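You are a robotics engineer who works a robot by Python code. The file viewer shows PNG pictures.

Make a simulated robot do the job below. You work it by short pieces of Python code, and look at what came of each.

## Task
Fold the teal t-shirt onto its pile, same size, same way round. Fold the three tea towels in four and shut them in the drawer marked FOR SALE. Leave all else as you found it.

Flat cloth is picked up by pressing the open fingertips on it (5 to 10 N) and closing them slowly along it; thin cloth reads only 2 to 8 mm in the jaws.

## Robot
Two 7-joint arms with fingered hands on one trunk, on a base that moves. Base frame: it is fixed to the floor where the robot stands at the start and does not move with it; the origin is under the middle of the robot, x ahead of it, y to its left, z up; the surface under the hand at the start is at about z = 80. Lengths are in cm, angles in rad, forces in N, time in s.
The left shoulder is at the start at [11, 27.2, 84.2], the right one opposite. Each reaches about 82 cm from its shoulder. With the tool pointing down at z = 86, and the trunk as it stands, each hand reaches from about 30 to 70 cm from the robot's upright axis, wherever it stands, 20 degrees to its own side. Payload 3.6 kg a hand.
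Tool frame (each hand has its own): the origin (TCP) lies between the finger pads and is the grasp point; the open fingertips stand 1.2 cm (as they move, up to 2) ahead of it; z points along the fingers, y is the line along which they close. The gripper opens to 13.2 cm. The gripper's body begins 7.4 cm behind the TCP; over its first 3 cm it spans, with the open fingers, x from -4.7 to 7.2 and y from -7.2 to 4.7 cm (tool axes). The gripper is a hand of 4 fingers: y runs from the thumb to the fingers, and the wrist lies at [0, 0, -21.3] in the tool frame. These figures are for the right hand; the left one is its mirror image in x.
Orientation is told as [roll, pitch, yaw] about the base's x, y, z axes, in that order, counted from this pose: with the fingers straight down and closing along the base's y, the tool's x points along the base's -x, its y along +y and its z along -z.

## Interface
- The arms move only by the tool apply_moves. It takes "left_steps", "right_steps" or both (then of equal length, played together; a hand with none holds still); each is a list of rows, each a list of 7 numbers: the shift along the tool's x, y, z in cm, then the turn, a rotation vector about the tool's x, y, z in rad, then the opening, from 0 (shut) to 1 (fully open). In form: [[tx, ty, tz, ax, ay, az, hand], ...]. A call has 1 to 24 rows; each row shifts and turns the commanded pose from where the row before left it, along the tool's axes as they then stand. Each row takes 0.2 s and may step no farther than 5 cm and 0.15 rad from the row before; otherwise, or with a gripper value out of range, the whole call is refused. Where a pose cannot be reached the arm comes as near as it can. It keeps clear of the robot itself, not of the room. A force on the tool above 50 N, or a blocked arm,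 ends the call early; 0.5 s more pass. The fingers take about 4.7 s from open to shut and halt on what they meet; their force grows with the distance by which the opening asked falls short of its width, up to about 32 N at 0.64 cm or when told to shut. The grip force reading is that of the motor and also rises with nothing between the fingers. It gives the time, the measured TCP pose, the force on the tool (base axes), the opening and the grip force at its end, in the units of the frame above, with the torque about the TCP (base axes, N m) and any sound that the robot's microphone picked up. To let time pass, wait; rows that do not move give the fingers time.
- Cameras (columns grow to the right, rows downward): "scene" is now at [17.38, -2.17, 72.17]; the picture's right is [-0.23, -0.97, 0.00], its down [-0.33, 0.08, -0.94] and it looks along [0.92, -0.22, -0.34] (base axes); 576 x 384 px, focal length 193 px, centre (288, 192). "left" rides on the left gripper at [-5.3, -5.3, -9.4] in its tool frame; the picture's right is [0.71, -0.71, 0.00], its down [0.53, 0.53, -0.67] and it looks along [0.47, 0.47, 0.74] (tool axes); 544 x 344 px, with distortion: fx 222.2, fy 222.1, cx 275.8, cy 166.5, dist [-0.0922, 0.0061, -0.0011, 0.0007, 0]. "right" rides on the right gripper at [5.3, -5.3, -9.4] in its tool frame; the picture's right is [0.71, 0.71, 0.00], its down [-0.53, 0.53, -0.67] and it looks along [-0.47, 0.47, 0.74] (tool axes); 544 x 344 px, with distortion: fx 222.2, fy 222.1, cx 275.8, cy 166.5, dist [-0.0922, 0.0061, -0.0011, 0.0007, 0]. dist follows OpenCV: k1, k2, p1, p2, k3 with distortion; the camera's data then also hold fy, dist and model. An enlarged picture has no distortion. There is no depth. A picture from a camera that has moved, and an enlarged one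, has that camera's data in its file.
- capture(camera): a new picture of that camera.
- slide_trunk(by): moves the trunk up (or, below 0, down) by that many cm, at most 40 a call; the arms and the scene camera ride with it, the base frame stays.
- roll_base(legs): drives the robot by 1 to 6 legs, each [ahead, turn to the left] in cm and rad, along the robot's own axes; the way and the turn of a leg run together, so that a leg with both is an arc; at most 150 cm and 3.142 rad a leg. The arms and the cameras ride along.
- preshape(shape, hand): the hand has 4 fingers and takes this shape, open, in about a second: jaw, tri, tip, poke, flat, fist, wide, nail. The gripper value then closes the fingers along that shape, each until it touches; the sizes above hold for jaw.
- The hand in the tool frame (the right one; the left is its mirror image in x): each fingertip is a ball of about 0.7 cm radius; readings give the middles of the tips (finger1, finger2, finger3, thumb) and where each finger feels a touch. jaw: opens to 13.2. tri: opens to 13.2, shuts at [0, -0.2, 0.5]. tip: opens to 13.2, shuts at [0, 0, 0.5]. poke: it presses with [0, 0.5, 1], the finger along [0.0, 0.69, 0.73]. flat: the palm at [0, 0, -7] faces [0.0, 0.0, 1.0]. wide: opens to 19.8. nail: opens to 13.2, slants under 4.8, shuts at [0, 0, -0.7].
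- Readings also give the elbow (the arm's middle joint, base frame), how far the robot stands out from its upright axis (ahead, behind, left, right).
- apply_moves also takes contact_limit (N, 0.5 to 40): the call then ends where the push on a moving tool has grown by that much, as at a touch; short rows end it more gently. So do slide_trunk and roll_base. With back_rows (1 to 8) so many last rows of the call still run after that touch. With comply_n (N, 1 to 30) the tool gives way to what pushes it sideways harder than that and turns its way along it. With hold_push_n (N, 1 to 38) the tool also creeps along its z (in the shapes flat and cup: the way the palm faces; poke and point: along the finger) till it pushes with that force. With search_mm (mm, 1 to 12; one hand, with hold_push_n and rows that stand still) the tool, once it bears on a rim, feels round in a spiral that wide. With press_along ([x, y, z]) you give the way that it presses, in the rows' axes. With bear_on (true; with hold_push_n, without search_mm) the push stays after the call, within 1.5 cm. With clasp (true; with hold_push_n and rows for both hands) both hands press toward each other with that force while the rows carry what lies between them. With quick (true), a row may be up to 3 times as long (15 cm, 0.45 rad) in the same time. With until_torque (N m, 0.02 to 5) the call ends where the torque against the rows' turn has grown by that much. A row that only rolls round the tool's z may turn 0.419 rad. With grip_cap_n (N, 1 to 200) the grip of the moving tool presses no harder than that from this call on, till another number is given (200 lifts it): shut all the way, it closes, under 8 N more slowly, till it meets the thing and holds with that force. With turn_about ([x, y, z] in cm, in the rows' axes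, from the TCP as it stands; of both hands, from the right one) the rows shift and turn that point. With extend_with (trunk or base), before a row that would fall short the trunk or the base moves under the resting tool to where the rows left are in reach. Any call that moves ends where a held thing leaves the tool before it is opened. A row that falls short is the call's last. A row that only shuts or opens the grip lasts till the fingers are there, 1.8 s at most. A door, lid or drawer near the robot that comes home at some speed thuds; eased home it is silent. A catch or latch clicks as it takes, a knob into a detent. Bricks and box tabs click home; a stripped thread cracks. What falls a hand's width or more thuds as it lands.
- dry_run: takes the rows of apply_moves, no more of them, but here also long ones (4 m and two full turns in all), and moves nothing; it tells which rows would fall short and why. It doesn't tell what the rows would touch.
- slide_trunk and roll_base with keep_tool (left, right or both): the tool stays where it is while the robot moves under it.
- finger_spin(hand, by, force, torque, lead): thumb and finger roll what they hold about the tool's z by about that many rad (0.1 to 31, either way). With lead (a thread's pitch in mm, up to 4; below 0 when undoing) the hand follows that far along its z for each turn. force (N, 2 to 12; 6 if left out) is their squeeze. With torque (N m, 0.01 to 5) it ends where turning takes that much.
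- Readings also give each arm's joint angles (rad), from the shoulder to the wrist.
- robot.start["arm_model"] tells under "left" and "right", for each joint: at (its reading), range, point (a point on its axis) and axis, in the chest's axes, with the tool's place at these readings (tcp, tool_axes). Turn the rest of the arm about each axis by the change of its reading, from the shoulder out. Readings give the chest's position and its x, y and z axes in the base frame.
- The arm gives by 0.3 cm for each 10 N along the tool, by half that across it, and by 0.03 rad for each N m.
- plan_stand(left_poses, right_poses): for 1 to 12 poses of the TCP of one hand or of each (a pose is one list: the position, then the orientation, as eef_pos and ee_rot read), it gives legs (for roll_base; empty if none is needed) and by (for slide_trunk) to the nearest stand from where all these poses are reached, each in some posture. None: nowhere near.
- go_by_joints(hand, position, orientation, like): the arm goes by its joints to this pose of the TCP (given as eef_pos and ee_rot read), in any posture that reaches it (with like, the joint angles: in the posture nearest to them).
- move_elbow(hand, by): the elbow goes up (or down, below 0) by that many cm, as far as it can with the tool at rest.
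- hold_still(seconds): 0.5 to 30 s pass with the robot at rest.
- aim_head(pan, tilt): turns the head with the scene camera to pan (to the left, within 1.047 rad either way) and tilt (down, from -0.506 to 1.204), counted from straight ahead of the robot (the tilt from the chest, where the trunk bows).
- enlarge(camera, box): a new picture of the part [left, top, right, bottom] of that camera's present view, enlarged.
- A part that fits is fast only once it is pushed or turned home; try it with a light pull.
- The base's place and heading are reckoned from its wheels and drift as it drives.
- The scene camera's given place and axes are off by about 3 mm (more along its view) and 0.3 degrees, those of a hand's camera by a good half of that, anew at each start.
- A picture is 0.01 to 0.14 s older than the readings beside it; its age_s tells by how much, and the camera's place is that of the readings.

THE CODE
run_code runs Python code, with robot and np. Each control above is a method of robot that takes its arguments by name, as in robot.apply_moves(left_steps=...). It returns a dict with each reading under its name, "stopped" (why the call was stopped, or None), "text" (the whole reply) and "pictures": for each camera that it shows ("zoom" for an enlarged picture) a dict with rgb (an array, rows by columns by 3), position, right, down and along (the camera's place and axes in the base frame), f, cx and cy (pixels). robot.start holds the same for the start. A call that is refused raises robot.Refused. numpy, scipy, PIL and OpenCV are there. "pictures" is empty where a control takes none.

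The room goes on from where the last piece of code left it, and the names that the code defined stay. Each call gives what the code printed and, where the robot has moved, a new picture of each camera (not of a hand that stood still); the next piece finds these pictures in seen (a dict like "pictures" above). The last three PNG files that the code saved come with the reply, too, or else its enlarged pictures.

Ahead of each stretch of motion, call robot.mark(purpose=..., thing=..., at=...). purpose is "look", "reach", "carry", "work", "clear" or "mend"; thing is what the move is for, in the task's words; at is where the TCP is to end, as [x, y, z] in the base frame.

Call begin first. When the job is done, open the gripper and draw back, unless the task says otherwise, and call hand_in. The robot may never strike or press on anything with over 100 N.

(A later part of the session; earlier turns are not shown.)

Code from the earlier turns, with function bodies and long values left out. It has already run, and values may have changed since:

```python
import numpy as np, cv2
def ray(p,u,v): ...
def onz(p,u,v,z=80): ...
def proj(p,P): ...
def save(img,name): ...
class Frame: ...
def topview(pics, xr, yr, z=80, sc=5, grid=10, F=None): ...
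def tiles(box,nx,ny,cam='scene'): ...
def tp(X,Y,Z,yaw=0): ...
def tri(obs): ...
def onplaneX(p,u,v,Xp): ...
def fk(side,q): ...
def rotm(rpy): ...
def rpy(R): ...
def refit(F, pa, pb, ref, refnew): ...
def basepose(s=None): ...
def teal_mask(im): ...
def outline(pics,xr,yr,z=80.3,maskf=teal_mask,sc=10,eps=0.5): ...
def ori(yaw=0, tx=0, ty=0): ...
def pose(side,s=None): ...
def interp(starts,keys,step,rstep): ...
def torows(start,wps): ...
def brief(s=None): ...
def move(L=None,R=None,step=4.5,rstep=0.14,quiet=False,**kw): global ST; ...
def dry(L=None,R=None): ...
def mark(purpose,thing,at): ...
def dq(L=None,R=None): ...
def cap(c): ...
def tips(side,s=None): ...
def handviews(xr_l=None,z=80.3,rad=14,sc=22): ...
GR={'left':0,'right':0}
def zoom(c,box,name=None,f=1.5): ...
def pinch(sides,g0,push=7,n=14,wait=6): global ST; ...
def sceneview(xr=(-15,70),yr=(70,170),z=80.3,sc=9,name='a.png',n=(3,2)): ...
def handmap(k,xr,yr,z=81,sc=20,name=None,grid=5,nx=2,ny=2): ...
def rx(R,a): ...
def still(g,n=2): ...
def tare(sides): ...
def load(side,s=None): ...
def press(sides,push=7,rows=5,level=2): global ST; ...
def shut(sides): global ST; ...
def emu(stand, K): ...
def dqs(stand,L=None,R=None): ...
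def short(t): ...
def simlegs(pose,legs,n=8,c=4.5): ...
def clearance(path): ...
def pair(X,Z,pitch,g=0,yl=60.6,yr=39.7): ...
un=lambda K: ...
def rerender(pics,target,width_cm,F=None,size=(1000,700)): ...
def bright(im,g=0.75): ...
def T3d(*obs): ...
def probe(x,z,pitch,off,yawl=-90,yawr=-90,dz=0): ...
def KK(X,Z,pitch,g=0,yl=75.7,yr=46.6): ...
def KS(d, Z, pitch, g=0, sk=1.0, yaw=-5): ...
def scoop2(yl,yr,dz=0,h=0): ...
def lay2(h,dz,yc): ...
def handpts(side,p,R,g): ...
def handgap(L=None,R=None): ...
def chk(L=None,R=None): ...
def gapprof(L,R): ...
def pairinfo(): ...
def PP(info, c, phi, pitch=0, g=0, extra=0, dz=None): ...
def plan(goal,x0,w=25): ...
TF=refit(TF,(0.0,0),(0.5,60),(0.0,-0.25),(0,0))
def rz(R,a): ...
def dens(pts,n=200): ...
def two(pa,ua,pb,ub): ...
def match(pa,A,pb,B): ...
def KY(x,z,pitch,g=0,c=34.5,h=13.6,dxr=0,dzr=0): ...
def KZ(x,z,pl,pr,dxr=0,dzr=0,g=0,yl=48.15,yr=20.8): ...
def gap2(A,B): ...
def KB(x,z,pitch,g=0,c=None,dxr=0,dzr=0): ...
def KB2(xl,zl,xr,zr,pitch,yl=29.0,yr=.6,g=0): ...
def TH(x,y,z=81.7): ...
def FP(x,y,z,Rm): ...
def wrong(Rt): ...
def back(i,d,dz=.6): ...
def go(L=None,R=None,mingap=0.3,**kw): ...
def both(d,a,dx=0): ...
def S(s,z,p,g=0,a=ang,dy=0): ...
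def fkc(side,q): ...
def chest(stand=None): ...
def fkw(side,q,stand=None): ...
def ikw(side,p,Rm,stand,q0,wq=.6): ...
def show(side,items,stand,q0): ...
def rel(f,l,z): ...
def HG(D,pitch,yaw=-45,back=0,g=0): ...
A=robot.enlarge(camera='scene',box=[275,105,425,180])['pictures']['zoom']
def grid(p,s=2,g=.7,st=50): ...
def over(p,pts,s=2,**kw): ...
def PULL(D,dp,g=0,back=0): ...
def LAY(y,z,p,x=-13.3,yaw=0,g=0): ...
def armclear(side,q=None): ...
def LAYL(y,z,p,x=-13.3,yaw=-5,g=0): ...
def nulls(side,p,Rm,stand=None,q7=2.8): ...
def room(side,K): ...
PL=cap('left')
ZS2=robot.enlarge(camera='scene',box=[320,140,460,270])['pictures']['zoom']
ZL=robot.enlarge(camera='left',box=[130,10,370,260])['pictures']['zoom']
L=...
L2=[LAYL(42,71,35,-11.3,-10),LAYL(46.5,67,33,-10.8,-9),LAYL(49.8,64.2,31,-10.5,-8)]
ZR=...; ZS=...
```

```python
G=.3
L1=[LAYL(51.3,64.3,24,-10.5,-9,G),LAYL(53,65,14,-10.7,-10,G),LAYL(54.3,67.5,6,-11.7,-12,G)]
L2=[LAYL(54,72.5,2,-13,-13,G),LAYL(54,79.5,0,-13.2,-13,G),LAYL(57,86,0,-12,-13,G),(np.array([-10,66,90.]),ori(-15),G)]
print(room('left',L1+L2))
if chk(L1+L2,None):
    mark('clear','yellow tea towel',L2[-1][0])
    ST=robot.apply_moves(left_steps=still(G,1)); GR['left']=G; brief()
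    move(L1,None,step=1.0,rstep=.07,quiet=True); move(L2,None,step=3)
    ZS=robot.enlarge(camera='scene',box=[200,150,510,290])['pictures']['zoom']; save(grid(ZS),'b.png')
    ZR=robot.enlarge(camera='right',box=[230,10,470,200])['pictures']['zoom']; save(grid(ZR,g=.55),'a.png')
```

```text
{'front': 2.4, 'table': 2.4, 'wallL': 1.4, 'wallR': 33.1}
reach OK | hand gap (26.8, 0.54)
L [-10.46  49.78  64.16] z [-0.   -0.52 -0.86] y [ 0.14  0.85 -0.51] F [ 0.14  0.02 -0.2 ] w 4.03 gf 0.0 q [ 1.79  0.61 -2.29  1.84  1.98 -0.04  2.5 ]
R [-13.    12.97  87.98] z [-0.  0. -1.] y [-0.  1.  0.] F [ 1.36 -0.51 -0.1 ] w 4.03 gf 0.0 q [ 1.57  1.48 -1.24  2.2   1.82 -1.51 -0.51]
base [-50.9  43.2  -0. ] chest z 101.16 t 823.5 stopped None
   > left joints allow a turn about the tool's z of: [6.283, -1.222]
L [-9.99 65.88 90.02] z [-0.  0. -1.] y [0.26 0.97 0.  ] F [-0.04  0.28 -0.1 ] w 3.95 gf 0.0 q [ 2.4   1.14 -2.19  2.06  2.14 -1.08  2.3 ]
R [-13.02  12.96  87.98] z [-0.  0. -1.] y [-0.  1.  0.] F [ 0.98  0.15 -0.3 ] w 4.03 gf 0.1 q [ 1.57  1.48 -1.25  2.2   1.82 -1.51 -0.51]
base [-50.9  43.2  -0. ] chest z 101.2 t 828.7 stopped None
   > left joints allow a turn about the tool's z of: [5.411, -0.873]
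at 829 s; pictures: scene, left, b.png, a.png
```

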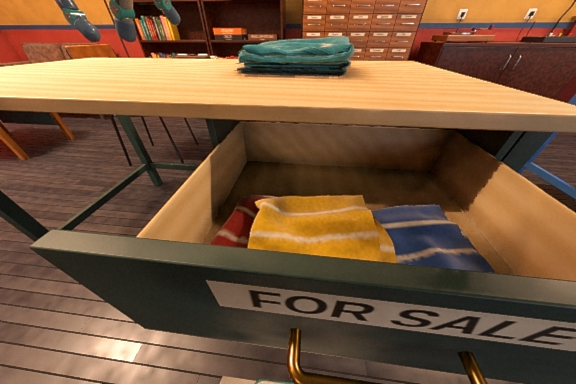

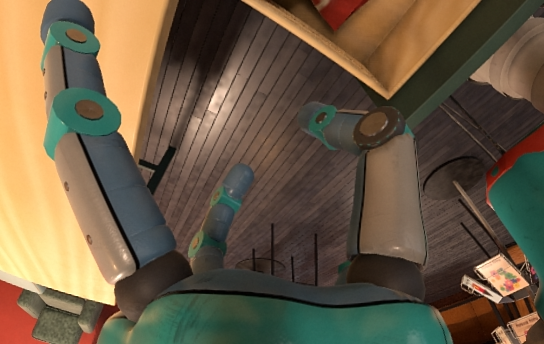

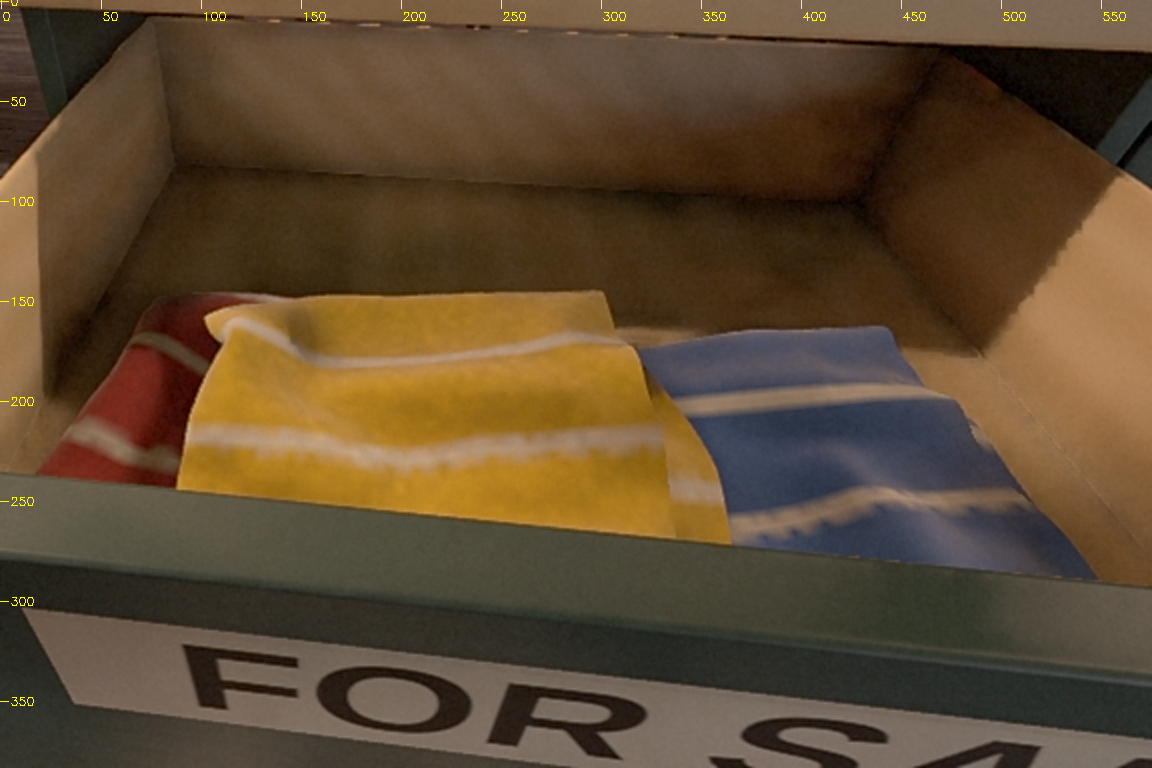

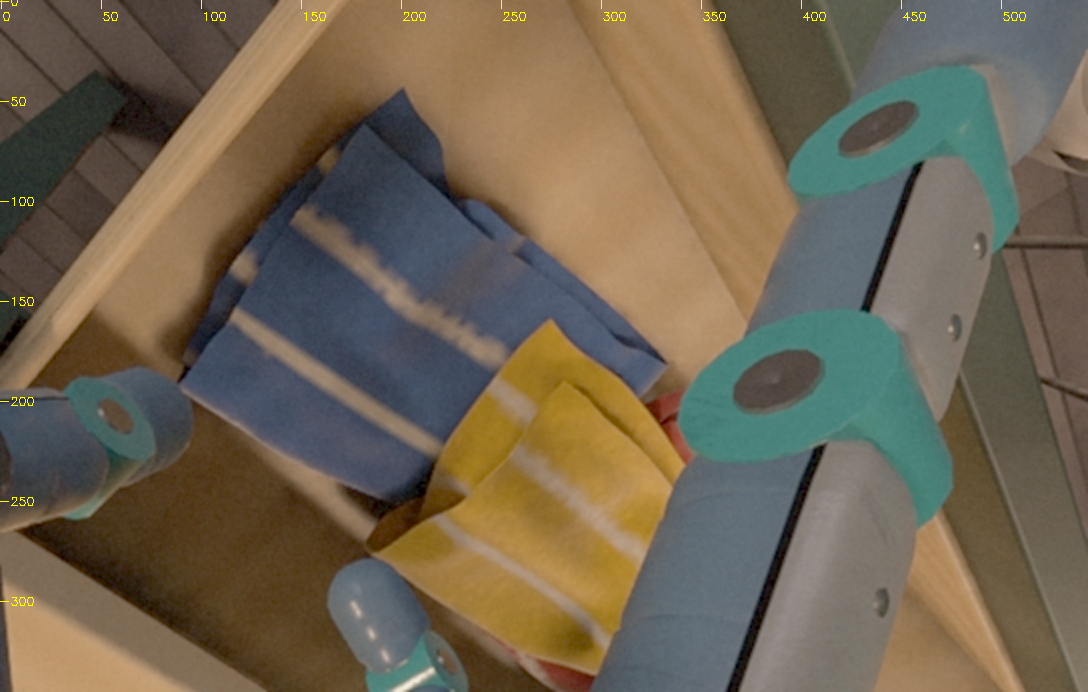

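```python
print('top layer far stripe, right end'); T3d((ZS,316,171),(ZR,219,259))
print('top layer near stripe, right end'); T3d((ZS,331,217),(ZR,257,226))
print('far right corner'); T3d((ZS,301,146),(ZR,186,276))
print('2nd layer near stripe end'); T3d((ZS,361,247),(ZR,246,190))
print('far stripe'); match(ZS,[(290,169),(250,177),(200,182)],ZR,[(219,259),(255,285),(285,303),(303,324)])
print('near stripe'); match(ZS,[(300,219),(260,222),(210,230)],ZR,[(257,226),(290,255),(322,280)])
print('blue far stripe end'); T3d((ZS,472,197),(ZR,116,156)); print('blue near stripe end'); T3d((ZS,513,251),(ZR,146,106)); print('blue far right corner'); T3d((ZS,444,164),(ZR,90,191))
for X in (-7,-8,-9): print(onplaneX(ZS,115,161,X))
```

```text
top layer far stripe, right end
[-8.32 31.89 65.42] [0.21 0.21]
top layer near stripe, right end
[-13.54  31.63  64.88] [0.11 0.11]
far right corner
[-3.51 32.07 64.39] [0.1 0.1]
2nd layer near stripe end
[-14.7   28.7   62.52] [0.04 0.04]
far stripe
(290, 169) [-8.2 34.2 65.1] err 0.01 [230. 267.] range [-7.8 34.  64.8] [-8.7 34.3 65.5]
(250, 177) [-7.9 37.7 63.4] err 0.01 [241. 275.] range [-7.5 37.6 63. ] [-8.4 37.8 63.8]
(200, 182) [-8.3 42.7 62.5] err 0.00 [263. 290.] range [-7.8 42.7 62. ] [-8.8 42.7 63.1]
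near stripe
(300, 219) [-13.5  34.   64.1] err 0.01 [266. 234.] range [-13.2  33.8  63.7] [-13.8  34.1  64.5]
(260, 222) [-13.7  37.4  63.5] err 0.00 [282. 248.] range [-13.4  37.3  63.1] [-14.   37.4  63.9]
(210, 230) [-13.8  41.6  61.9] err 0.01 [296. 259.] range [-13.4  41.6  61.5] [-14.2  41.7  62.4]
blue far stripe end
[-7.84 16.26 62.87] [0.19 0.19]
blue near stripe end
[-13.    15.22  61.85] [0.34 0.34]
blue far right corner
[-3.33 16.8  63.1 ] [0.22 0.22]
[-7.   51.82 63.48]
[-8.   51.54 64.41]
[-9.   51.25 65.35]
at 829 s; pictures: none, as the robot has not moved
```

```python
mark('reach','drawer marked FOR SALE',(-32,36.6,65))
ST=robot.roll_base(legs=[[-11,0]]); brief()
ST=robot.preshape(shape='jaw',hand='right'); GR['right']=1.0
R=[(np.array([-23.5,24,87.]),ori(-10,0,0),.6),(np.array([-24,32,85.5]),ori(-22,0,0),.6)]
if go(None,R,step=2.5):
    PR=cap('right'); save(grid(PR),'a.png')
    ZR=robot.enlarge(camera='right',box=[60,0,400,220])['pictures']['zoom']
    save(bright(topview([PR,ZR],(-30,5),(8,66),z=62.5,sc=20,grid=5),.7),'c.png')
```

```text
L [-21.15  65.93  90.07] z [-0.  0. -1.] y [0.26 0.97 0.  ] F [ 0.2  0.1 -0.1] w 3.95 gf 0.0 q [ 2.4   1.14 -2.19  2.05  2.14 -1.08  2.3 ]
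R [-24.22  13.02  88.03] z [-0.  0. -1.] y [-0.  1.  0.] F [ 1.14  0.03 -0.6 ] w 4.03 gf 0.1 q [ 1.57  1.48 -1.25  2.2   1.82 -1.51 -0.51]
base [-62.32  43.28  -0.  ] chest z 101.2 t 830.2 stopped None
reach OK | hand gap (20.0, 0.93)
L [-21.07  65.93  90.02] z [-0.  0. -1.] y [0.26 0.97 0.  ] F [0.14 0.02 0.  ] w 3.95 gf 0.0 q [ 2.4   1.14 -2.19  2.05  2.14 -1.08  2.3 ]
R [-23.96  32.02  85.49] z [ 0. -0. -1.] y [ 0.37  0.93 -0.  ] F [ 1.08 -0.05 -0.4 ] w 7.94 gf 0.0 q [ 1.71  0.86 -1.32  2.06  1.73 -1.5   0.36]
base [-62.33  43.27  -0.  ] chest z 101.15 t 833.3 stopped None
   > right joints allow a turn about the tool's z of: [2.618, -3.316]
at 833 s; pictures: scene, right, left, a.png, c.png
```

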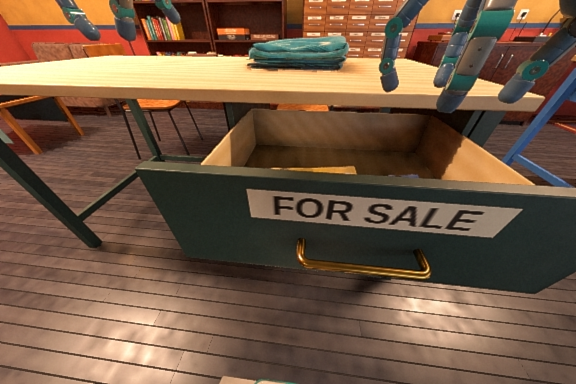

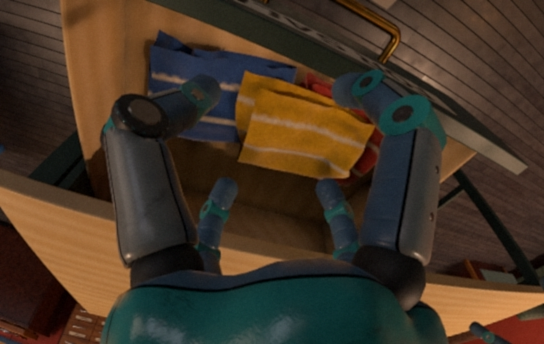

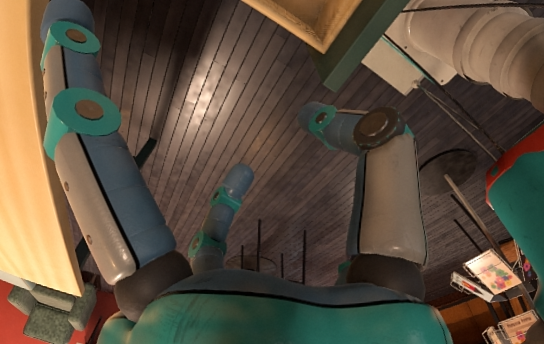

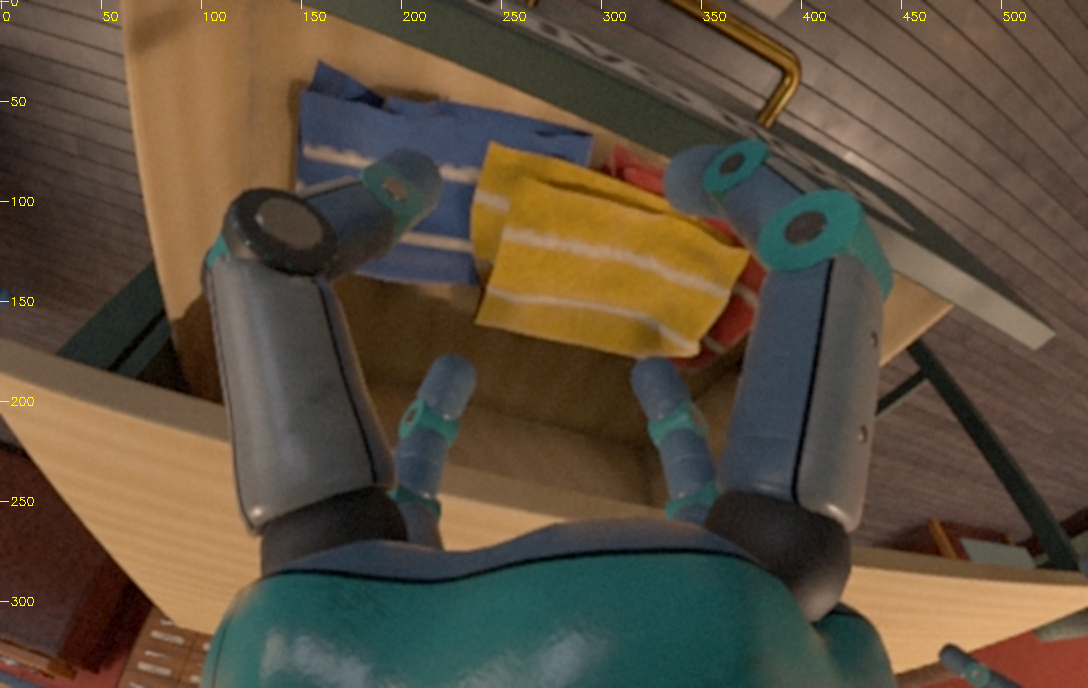

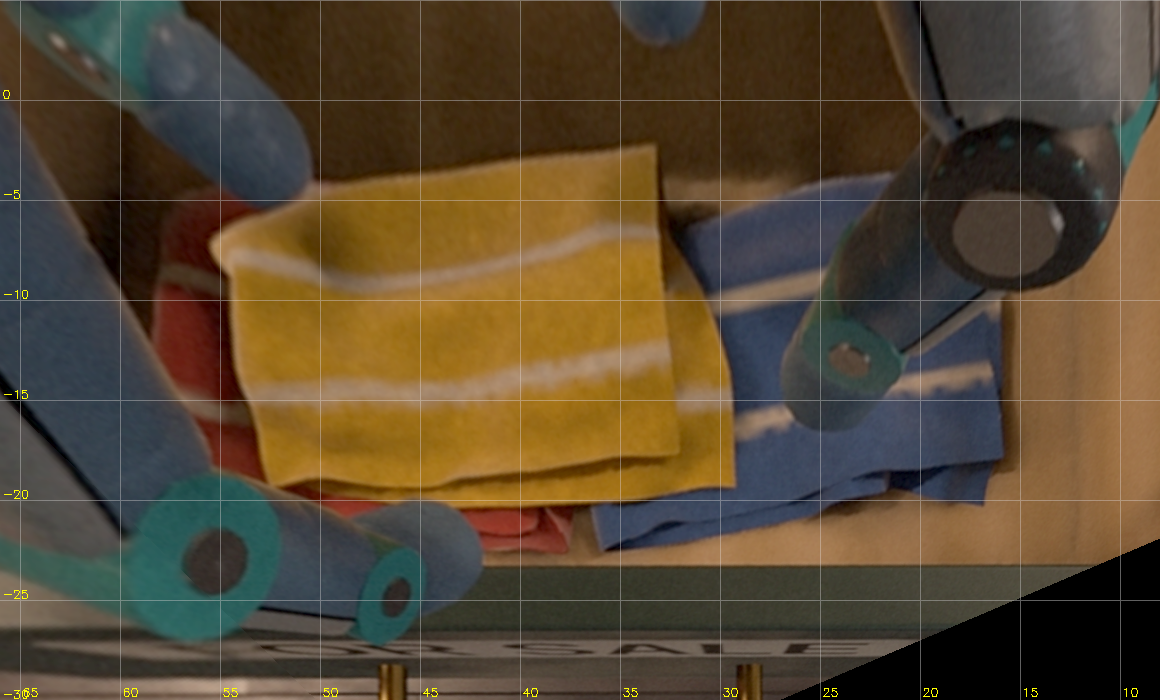

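```python
Z1=robot.enlarge(camera='right',box=[260,45,360,115])['pictures']['zoom']; save(grid(Z1,g=.6),'a.png')
Z2=robot.enlarge(camera='right',box=[135,15,305,125])['pictures']['zoom']; save(grid(Z2,g=.55),'b.png')
Z3=robot.enlarge(camera='scene',box=[280,220,450,300])['pictures']['zoom']; save(over(Z3,[[-32.4,28.6,65.85],[-32.4,44.8,65.85]]),'c.png')
for u,v in ((350,7),(380,24)): print(TF.t(onz(PR,u,v,65.85)))
print('post',TF.t(onz(PR,390,47,65.85)),TF.t(onz(PR,383,60,65.85)))
```

```text
[-31.93  37.51  65.85]
[-32.    41.65  65.85]
post [-30.48  44.4   65.85] [-28.84  44.62  65.85]
at 833 s; pictures: a.png, b.png, c.png
```

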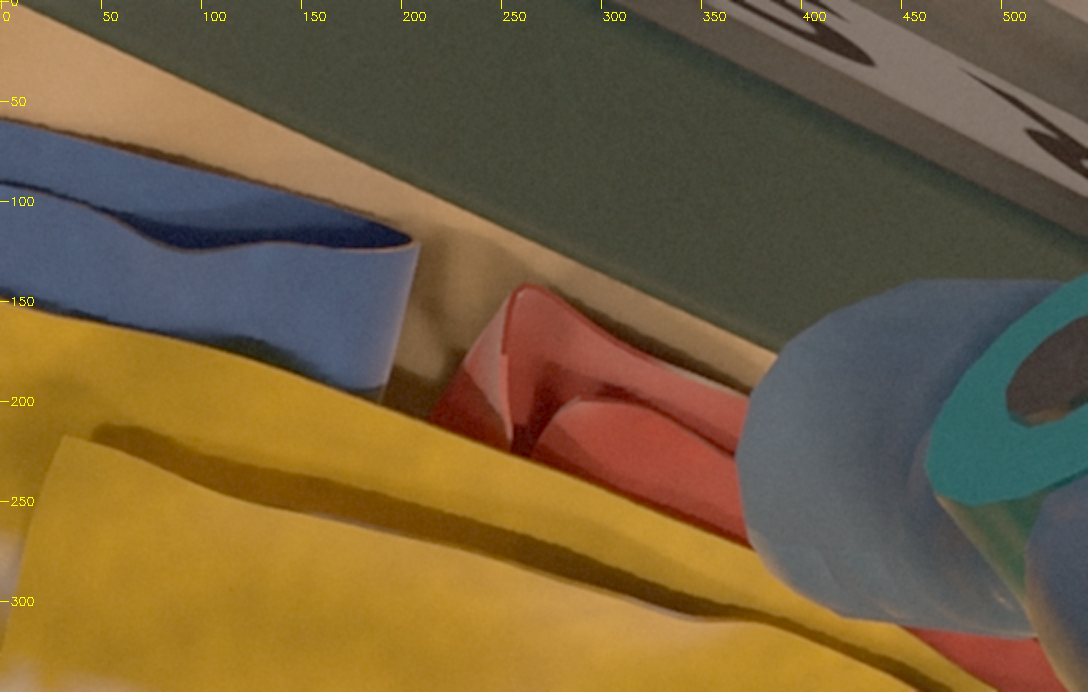

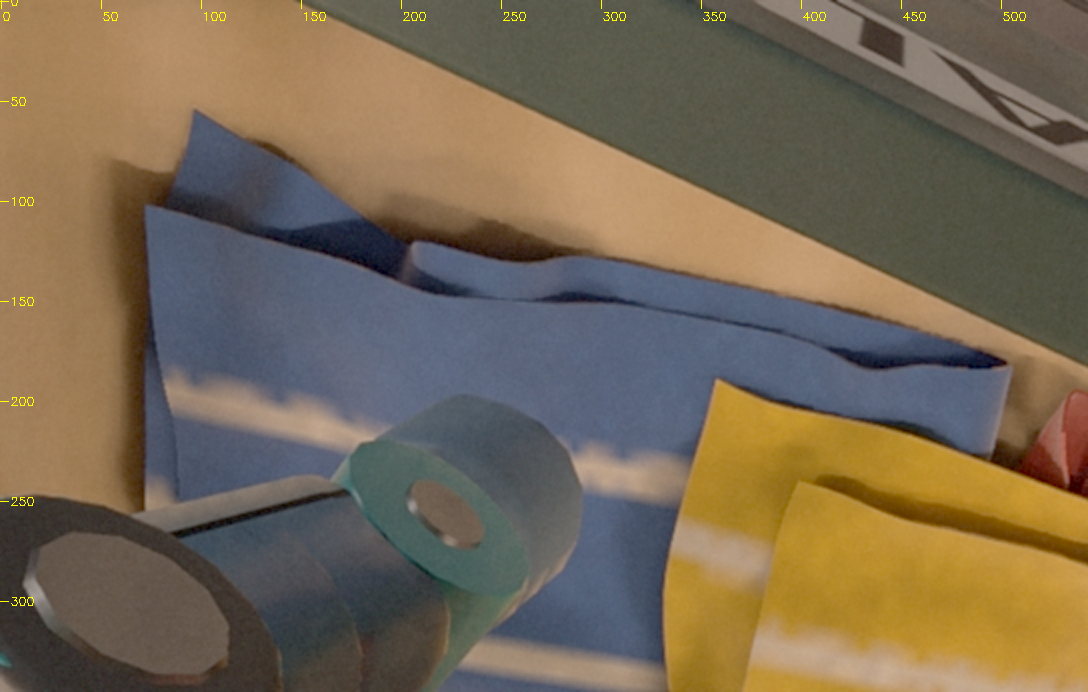

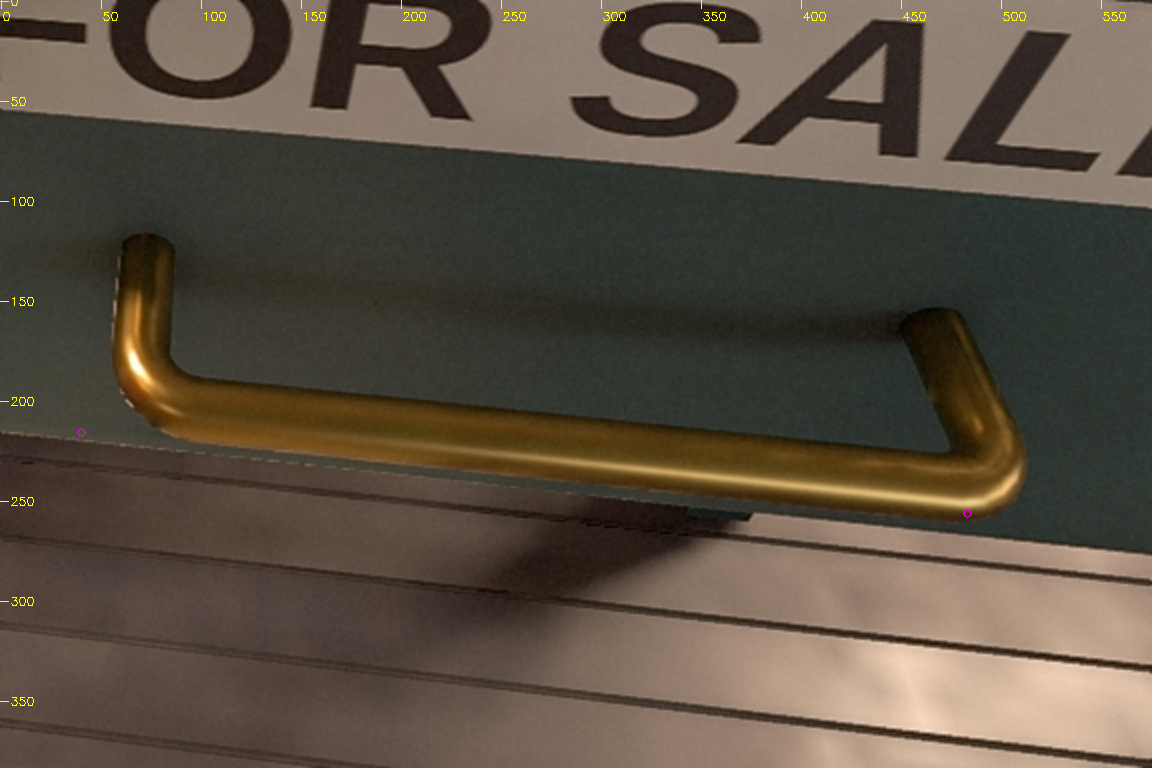

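```python
G=.8
R1=[(np.array([-17,35,83.]),ori(-12),G),(np.array([-12.8,36.6,77.]),ori(-5),G),(np.array([-12.3,36.6,67.5]),ori(-3),G)]
R2=[(np.array([-12.3,36.6,61.6]),ori(-3),G)]
if short(dq(None,R1+R2))=='OK':
    mark('work','tea towels',R2[-1][0])
    move(None,R1,step=3,quiet=True)
    move(None,R2,step=.6,contact_limit=5)
    print(np.round(tips('right'),1))
    save(grid(cap('right')),'a.png')
```

```text
L [-21.08  65.93  90.01] z [-0.  0. -1.] y [0.26 0.97 0.  ] F [-0.02  0.14 -0.2 ] w 3.95 gf 0.1 q [ 2.4   1.14 -2.19  2.05  2.14 -1.08  2.3 ]
R [-12.13  36.73  62.15] z [ 0.01  0.   -1.  ] y [0.05 1.   0.  ] F [ 1.58 -0.04  1.9 ] w 10.53 gf 0.0 q [ 1.39  0.41 -1.54  1.25  1.41 -1.21 -0.36]
base [-62.33  43.27  -0.  ] chest z 101.21 t 839.4 stopped stopped in row 10 (right hand): the force on the tool changed by as much as was asked; the commanded pose now lies on the row's line, as far along as the tool got
   > right joints allow a turn about the tool's z of: [4.014, -2.618]
   > stopped in row 10 (right hand): the force on the tool changed by as much as was asked; the commanded pose now lies on the row's line, as far along as the tool got
[[-18.   37.   61.6]
 [-11.8  42.7  61.5]
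 [ -6.1  36.3  61.7]
 [-12.5  30.8  61.6]]
at 839 s; pictures: scene, right, a.png
```

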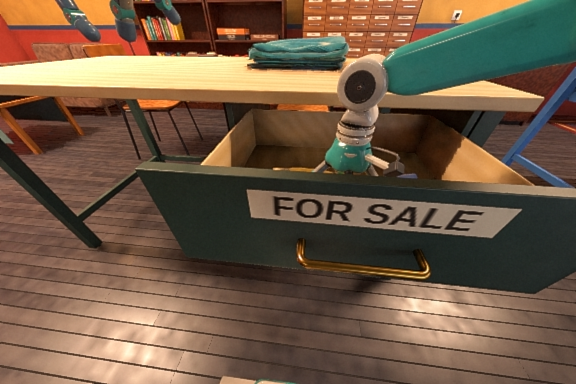

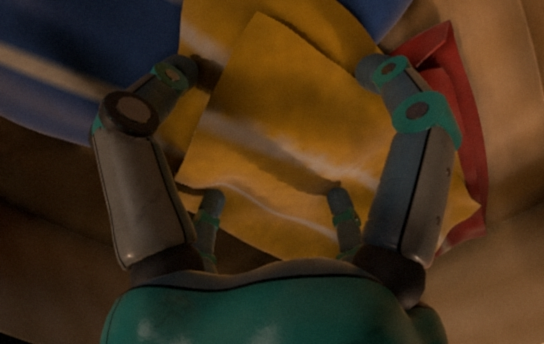

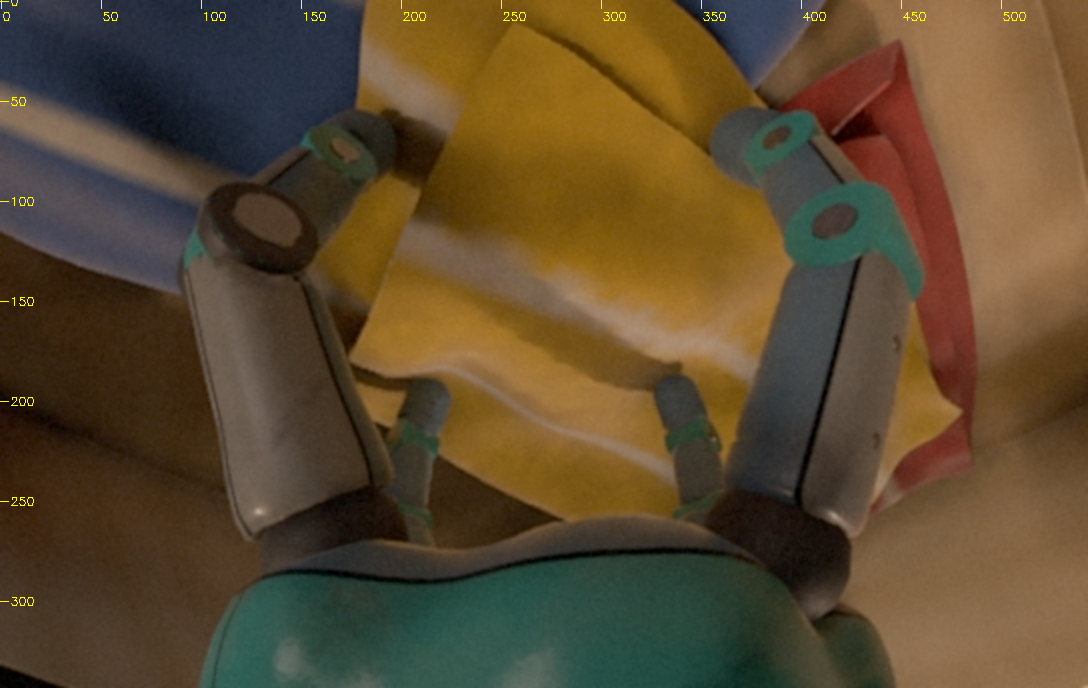

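```python
R=[(np.array([-12.3,36.6,68.5]),ori(-3),.8),(np.array([-13.2,36.3,77.5]),ori(-8),.6),(np.array([-18,35.5,82.5]),ori(-18),.45),(np.array([-25,35.5,83.5]),ori(-30),.45)]
mark('reach','drawer marked FOR SALE',(-31.5,36.6,65))
if go(None,R,step=2.6):
    PR2=cap('right'); save(grid(PR2),'a.png')
    ZR2=robot.enlarge(camera='right',box=[60,0,400,220])['pictures']['zoom']
    save(bright(topview([PR2,ZR2],(-30,5),(8,66),z=62.5,sc=20,grid=5),.7),'c.png')
    ZS=robot.enlarge(camera='scene',box=[230,140,450,200])['pictures']['zoom']; save(grid(ZS),'b.png')
```

```text
reach OK | hand gap (15.2, 0.55)
L [-21.06  65.93  90.01] z [-0.  0. -1.] y [0.26 0.97 0.  ] F [ 0.08  0.44 -0.1 ] w 3.95 gf 0.1 q [ 2.4   1.14 -2.19  2.05  2.14 -1.08  2.3 ]
R [-25.13  35.44  83.45] z [-0.01  0.   -1.  ] y [ 0.5   0.87 -0.  ] F [ 1.28  0.05 -0.1 ] w 5.85 gf 0.1 q [ 1.69  0.73 -1.33  2.03  1.68 -1.48  0.59]
base [-62.33  43.27  -0.  ] chest z 101.17 t 843.0 stopped None
   > right joints allow a turn about the tool's z of: [2.443, -3.491]
at 843 s; pictures: scene, right, a.png, c.png, b.png
```

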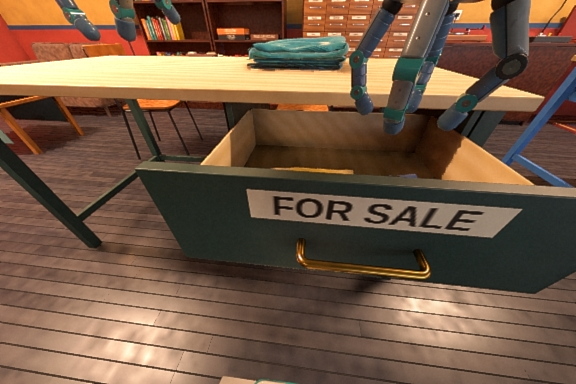

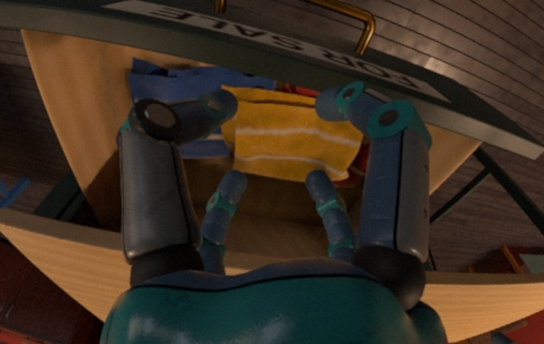

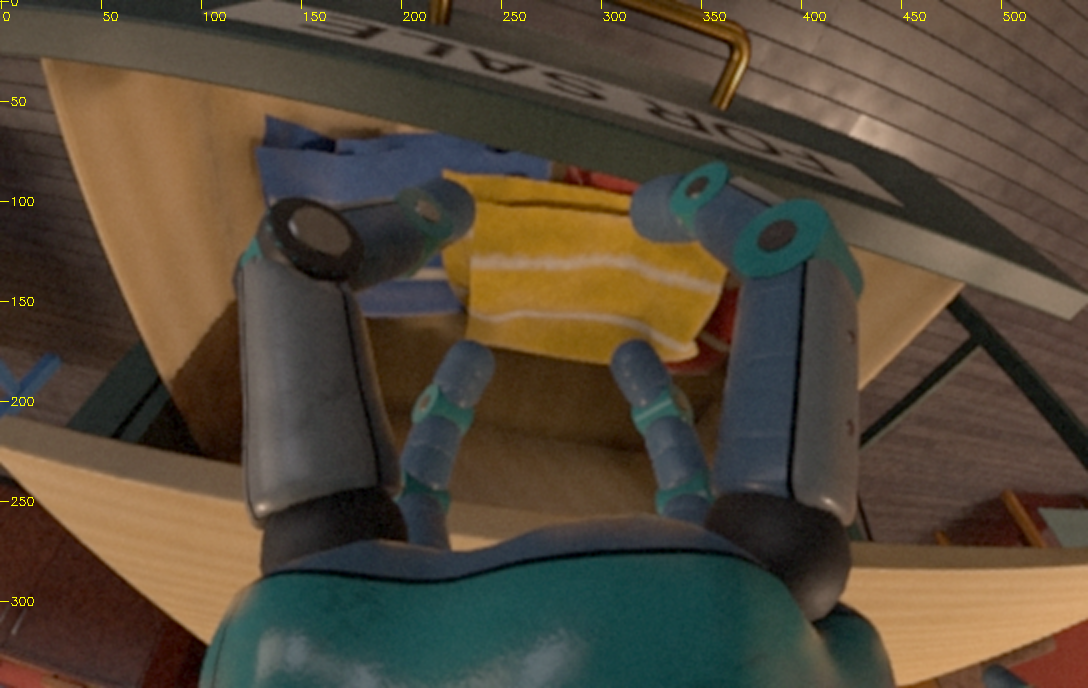

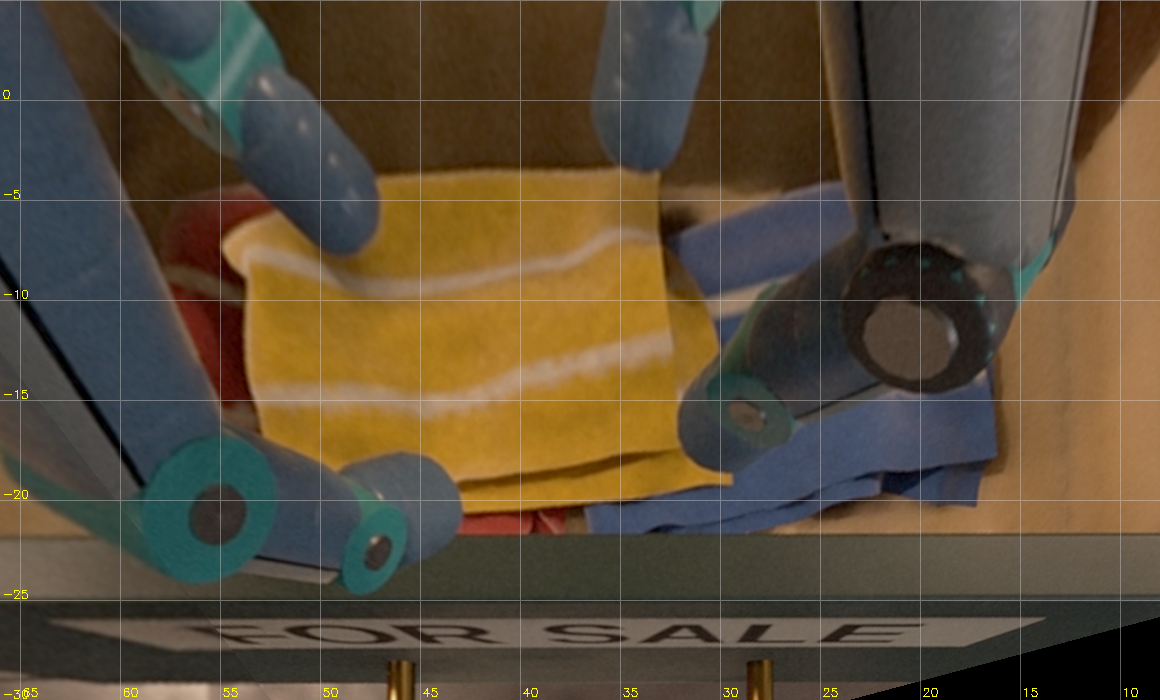

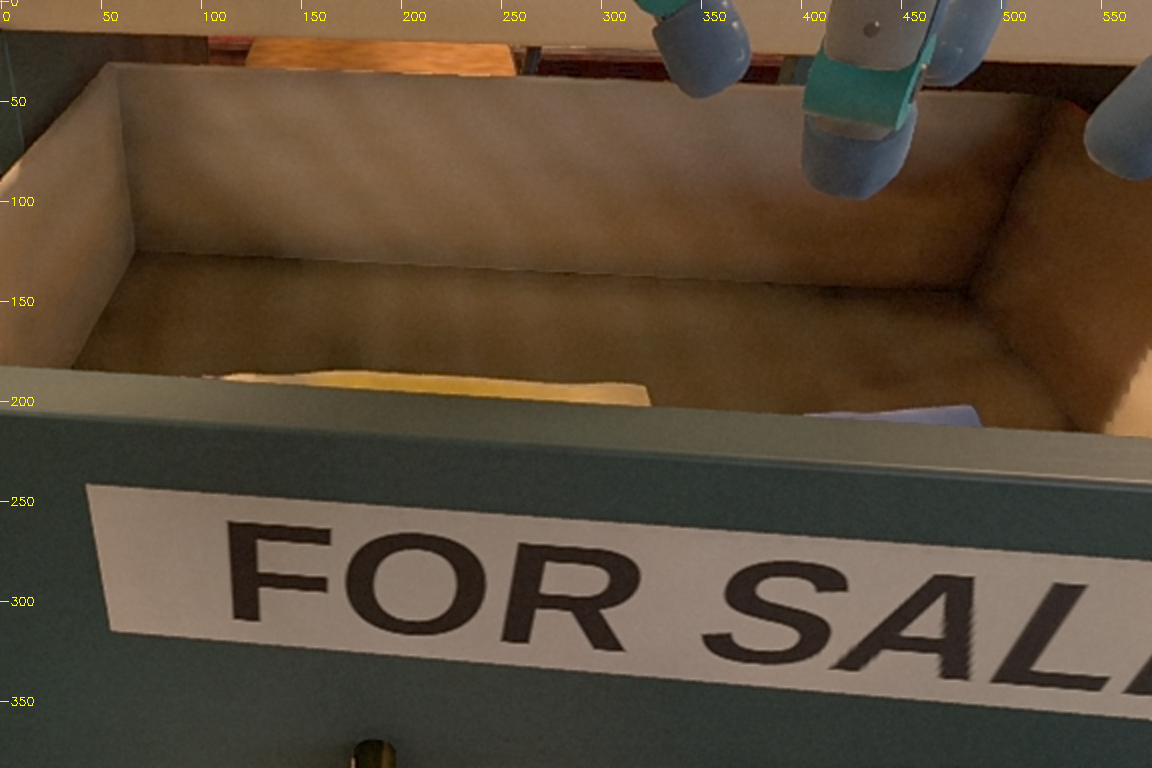

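```python
print([np.round(TF.t(onz(PR2,u,v,65.85)),2) for u,v in ((335,5),(355,12),(365,42),(360,52),(220,10))])
HB=np.array([-32.05,36.6,65.85])
R1=[(np.array([-31.8,36.6,81]),ori(-40,2,0),.28),(np.array([-33.3,36.6,74.5]),ori(-45,12,0),.28),HG(0,20,-45,3.6,.28)]
R2=[HG(0,20,-45,.1,.28)]
print(np.round(R2[0][0],2))
if chk(None,R1+R2):
    move(None,R1,step=2.6,rstep=.1,quiet=True)
    move(None,R2,step=.9,contact_limit=6)
    print(np.round(tips('right'),1)); save(grid(cap('right')),'a.png')
```

```text
[array([-32.23,  39.96,  65.85]), array([-32.25,  42.23,  65.85]), array([-29.88,  44.65,  65.85]), array([-28.74,  44.6 ,  65.85]), array([-28.74,  28.65,  65.85])]
[-31.84  36.6   65.29]
reach OK | hand gap (17.6, 0.0)
L [-21.06  65.93  90.01] z [-0.  0. -1.] y [0.26 0.97 0.  ] F [ 0.   0.  -0.2] w 3.95 gf 0.1 q [ 2.4   1.14 -2.19  2.05  2.14 -1.08  2.3 ]
R [-31.84  36.57  65.31] z [ 0.34  0.01 -0.94] y [0.66 0.71 0.25] F [ 1.26  0.19 -0.4 ] w 3.61 gf 0.1 q [ 1.46  0.42 -1.81  2.22  0.79 -1.46  1.48]
base [-62.33  43.27  -0.  ] chest z 101.28 t 847.6 stopped None
   > right joints allow a turn about the tool's z of: [2.443, -2.094]
[[-33.2  38.4  64.2]
 [-30.   38.4  65.4]
 [-29.9  34.8  65.4]
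 [-33.3  34.7  64.2]]
at 848 s; pictures: scene, right, a.png
```

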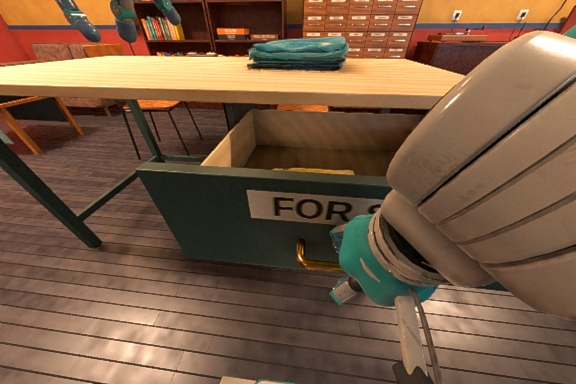

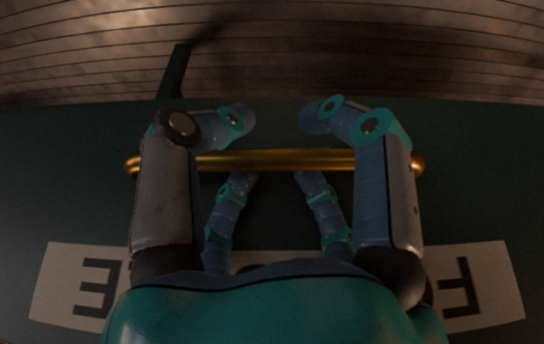

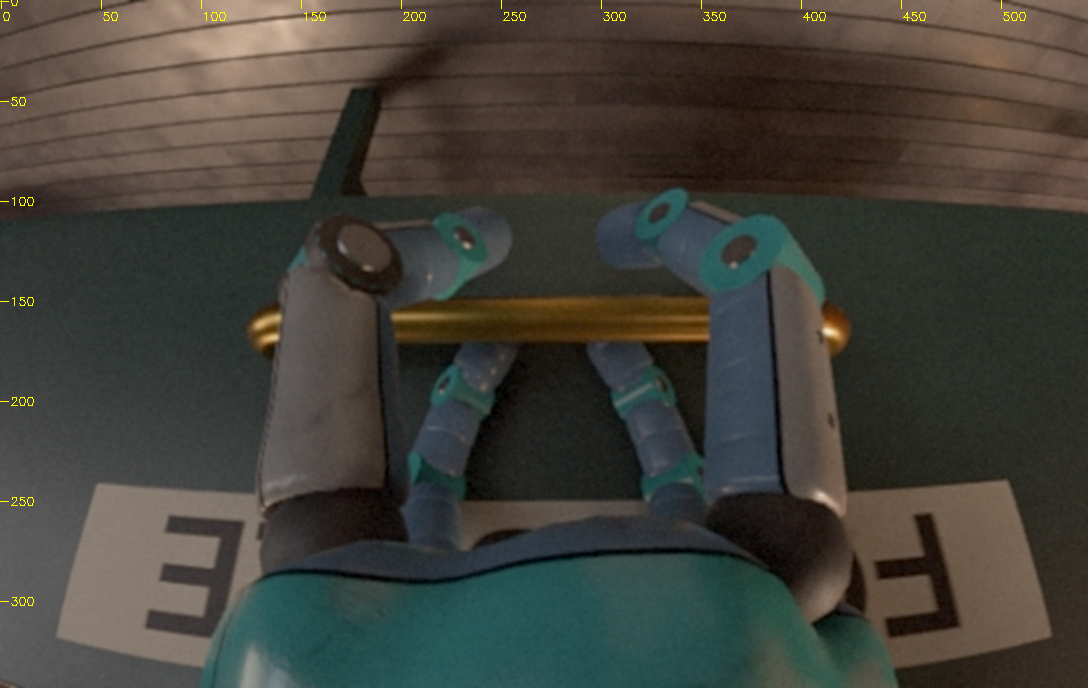

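```python
mark('work','drawer marked FOR SALE',(-3.4,36.6,65.2))
ST=robot.apply_moves(right_steps=still(0,2),grip_cap_n=22); GR['right']=0; brief()
p0,Rm0=pose('right'); PIV=np.array([0,0,-1.1]); HB=p0+Rm0@PIV
R=[PULL(-1,0),PULL(-3,-1),PULL(-13,-4),PULL(-22,-7),PULL(-24,-8)]
R2=[PULL(-29.5,-8)]
t=short(dq(None,R+R2)); print(t,np.round(R2[0][0],1),np.round(R2[0][1][:,2],2),room('right',R+R2)['table'])
if t=='OK':
    move(None,R,step=1.3,rstep=.05)
    if not ST['stopped'] and np.linalg.norm(ST['right_contact_force'])<25:
        move(None,R2,step=.3,contact_limit=10)
    save(grid(cap('right')),'a.png')
```

```text
L [-21.04  65.91  90.02] z [-0.  0. -1.] y [0.26 0.97 0.  ] F [0.12 0.16 0.  ] w 3.95 gf 0.1 q [ 2.4   1.14 -2.19  2.05  2.14 -1.08  2.3 ]
R [-31.83  36.51  65.03] z [ 0.34  0.   -0.94] y [0.67 0.71 0.24] F [ 1.3  -1.95 -2.7 ] w 0.46 gf 22.6 q [ 1.46  0.42 -1.81  2.22  0.78 -1.46  1.48]
base [-62.33  43.27  -0.  ] chest z 101.27 t 849.9 stopped None
   > right_touch: [-, -, -, [-0.1, -0.66, 0.02]]
   > right joints allow a turn about the tool's z of: [2.443, -2.094]
OK [-2.2 36.5 65.1] [ 0.47  0.   -0.88] 2.2
L [-21.06  65.91  90.02] z [-0.  0. -1.] y [0.26 0.97 0.  ] F [0.12 0.16 0.1 ] w 3.95 gf 0.0 q [ 2.4   1.14 -2.19  2.05  2.14 -1.08  2.3 ]
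R [-8.29 36.58 64.82] z [ 0.46  0.   -0.89] y [0.63 0.71 0.33] F [-11.14  -2.49  -4.6 ] w 0.46 gf 22.0 q [ 1.53  0.47 -1.77  1.54  0.93 -1.04  0.91]
base [-62.33  43.27  -0.  ] chest z 101.28 t 854.3 stopped None
   > right_touch: [-, -, -, [-0.13, -0.67, -0.14]]
   > right joints allow a turn about the tool's z of: [3.142, -3.316]
L [-21.05  65.92  89.98] z [-0.  0. -1.] y [0.26 0.97 0.  ] F [-0.02  0.14  0.  ] w 3.95 gf 0.1 q [ 2.4   1.14 -2.19  2.05  2.14 -1.08  2.3 ]
R [-2.9  36.6  64.64] z [ 0.46  0.01 -0.89] y [0.63 0.71 0.33] F [-2.25 -0.7  -0.5 ] w 0.46 gf 22.2 q [ 1.52  0.41 -1.75  1.28  1.03 -0.94  0.7 ]
base [-62.32  43.28  -0.  ] chest z 101.27 t 859.3 stopped stopped in row 21 (right hand): the force on the tool changed by as much as was asked; the commanded pose now lies on the row's line, as far along as the tool got
   > right joints allow a turn about the tool's z of: [3.316, -3.84]
   > heard: thud
   > stopped in row 21 (right hand): the force on the tool changed by as much as was asked; the commanded pose now lies on the row's line, as far along as the tool got
at 859 s; pictures: scene, right, a.png
```

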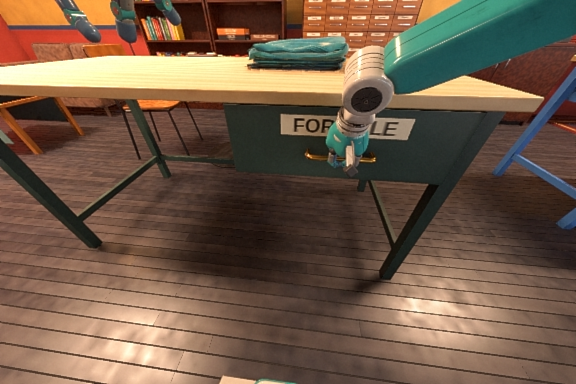

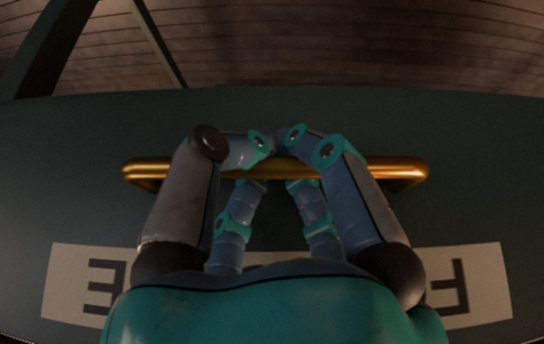

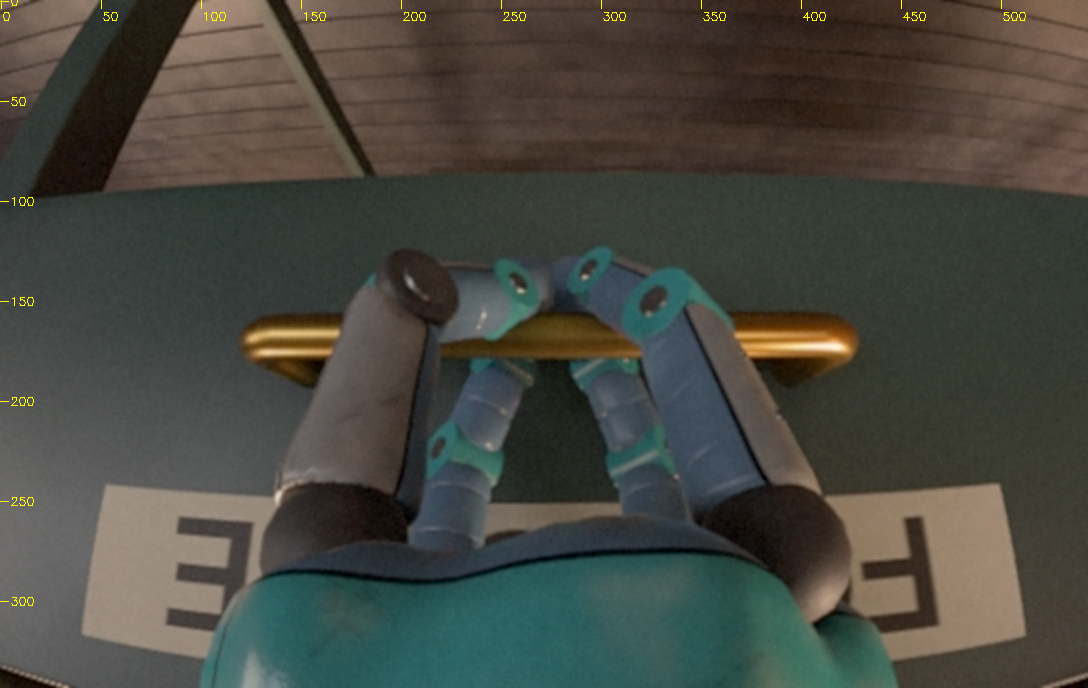

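```python
N1=robot.enlarge(camera='scene',box=[270,90,420,190])['pictures']['zoom']
N2=robot.enlarge(camera='scene',box=[420,85,560,200])['pictures']['zoom']
def front(p,yr=(0,70),zr=(52,83),X=0.,sc=16):
    Y,Z=np.meshgrid(np.arange(yr[1],yr[0],-1/sc),np.arange(zr[1],zr[0],-1/sc)); P=np.stack([np.full_like(Y,X),Y,Z],-1).reshape(-1,3)
    u,v=proj(p,TF.w(P)); return cv2.remap(p['rgb'],u.reshape(Y.shape).astype(np.float32),v.reshape(Y.shape).astype(np.float32),cv2.INTER_LINEAR)
a=front(A,(15,55),(56,82),sc=22); b=front(N1,(15,55),(56,82),sc=22)
save(bright(np.vstack([a,b]),.7),'a.png'); save(grid(N2,g=.6),'b.png'); save(grid(N1),'c.png')
```

```text
at 859 s; pictures: a.png, b.png, c.png
```

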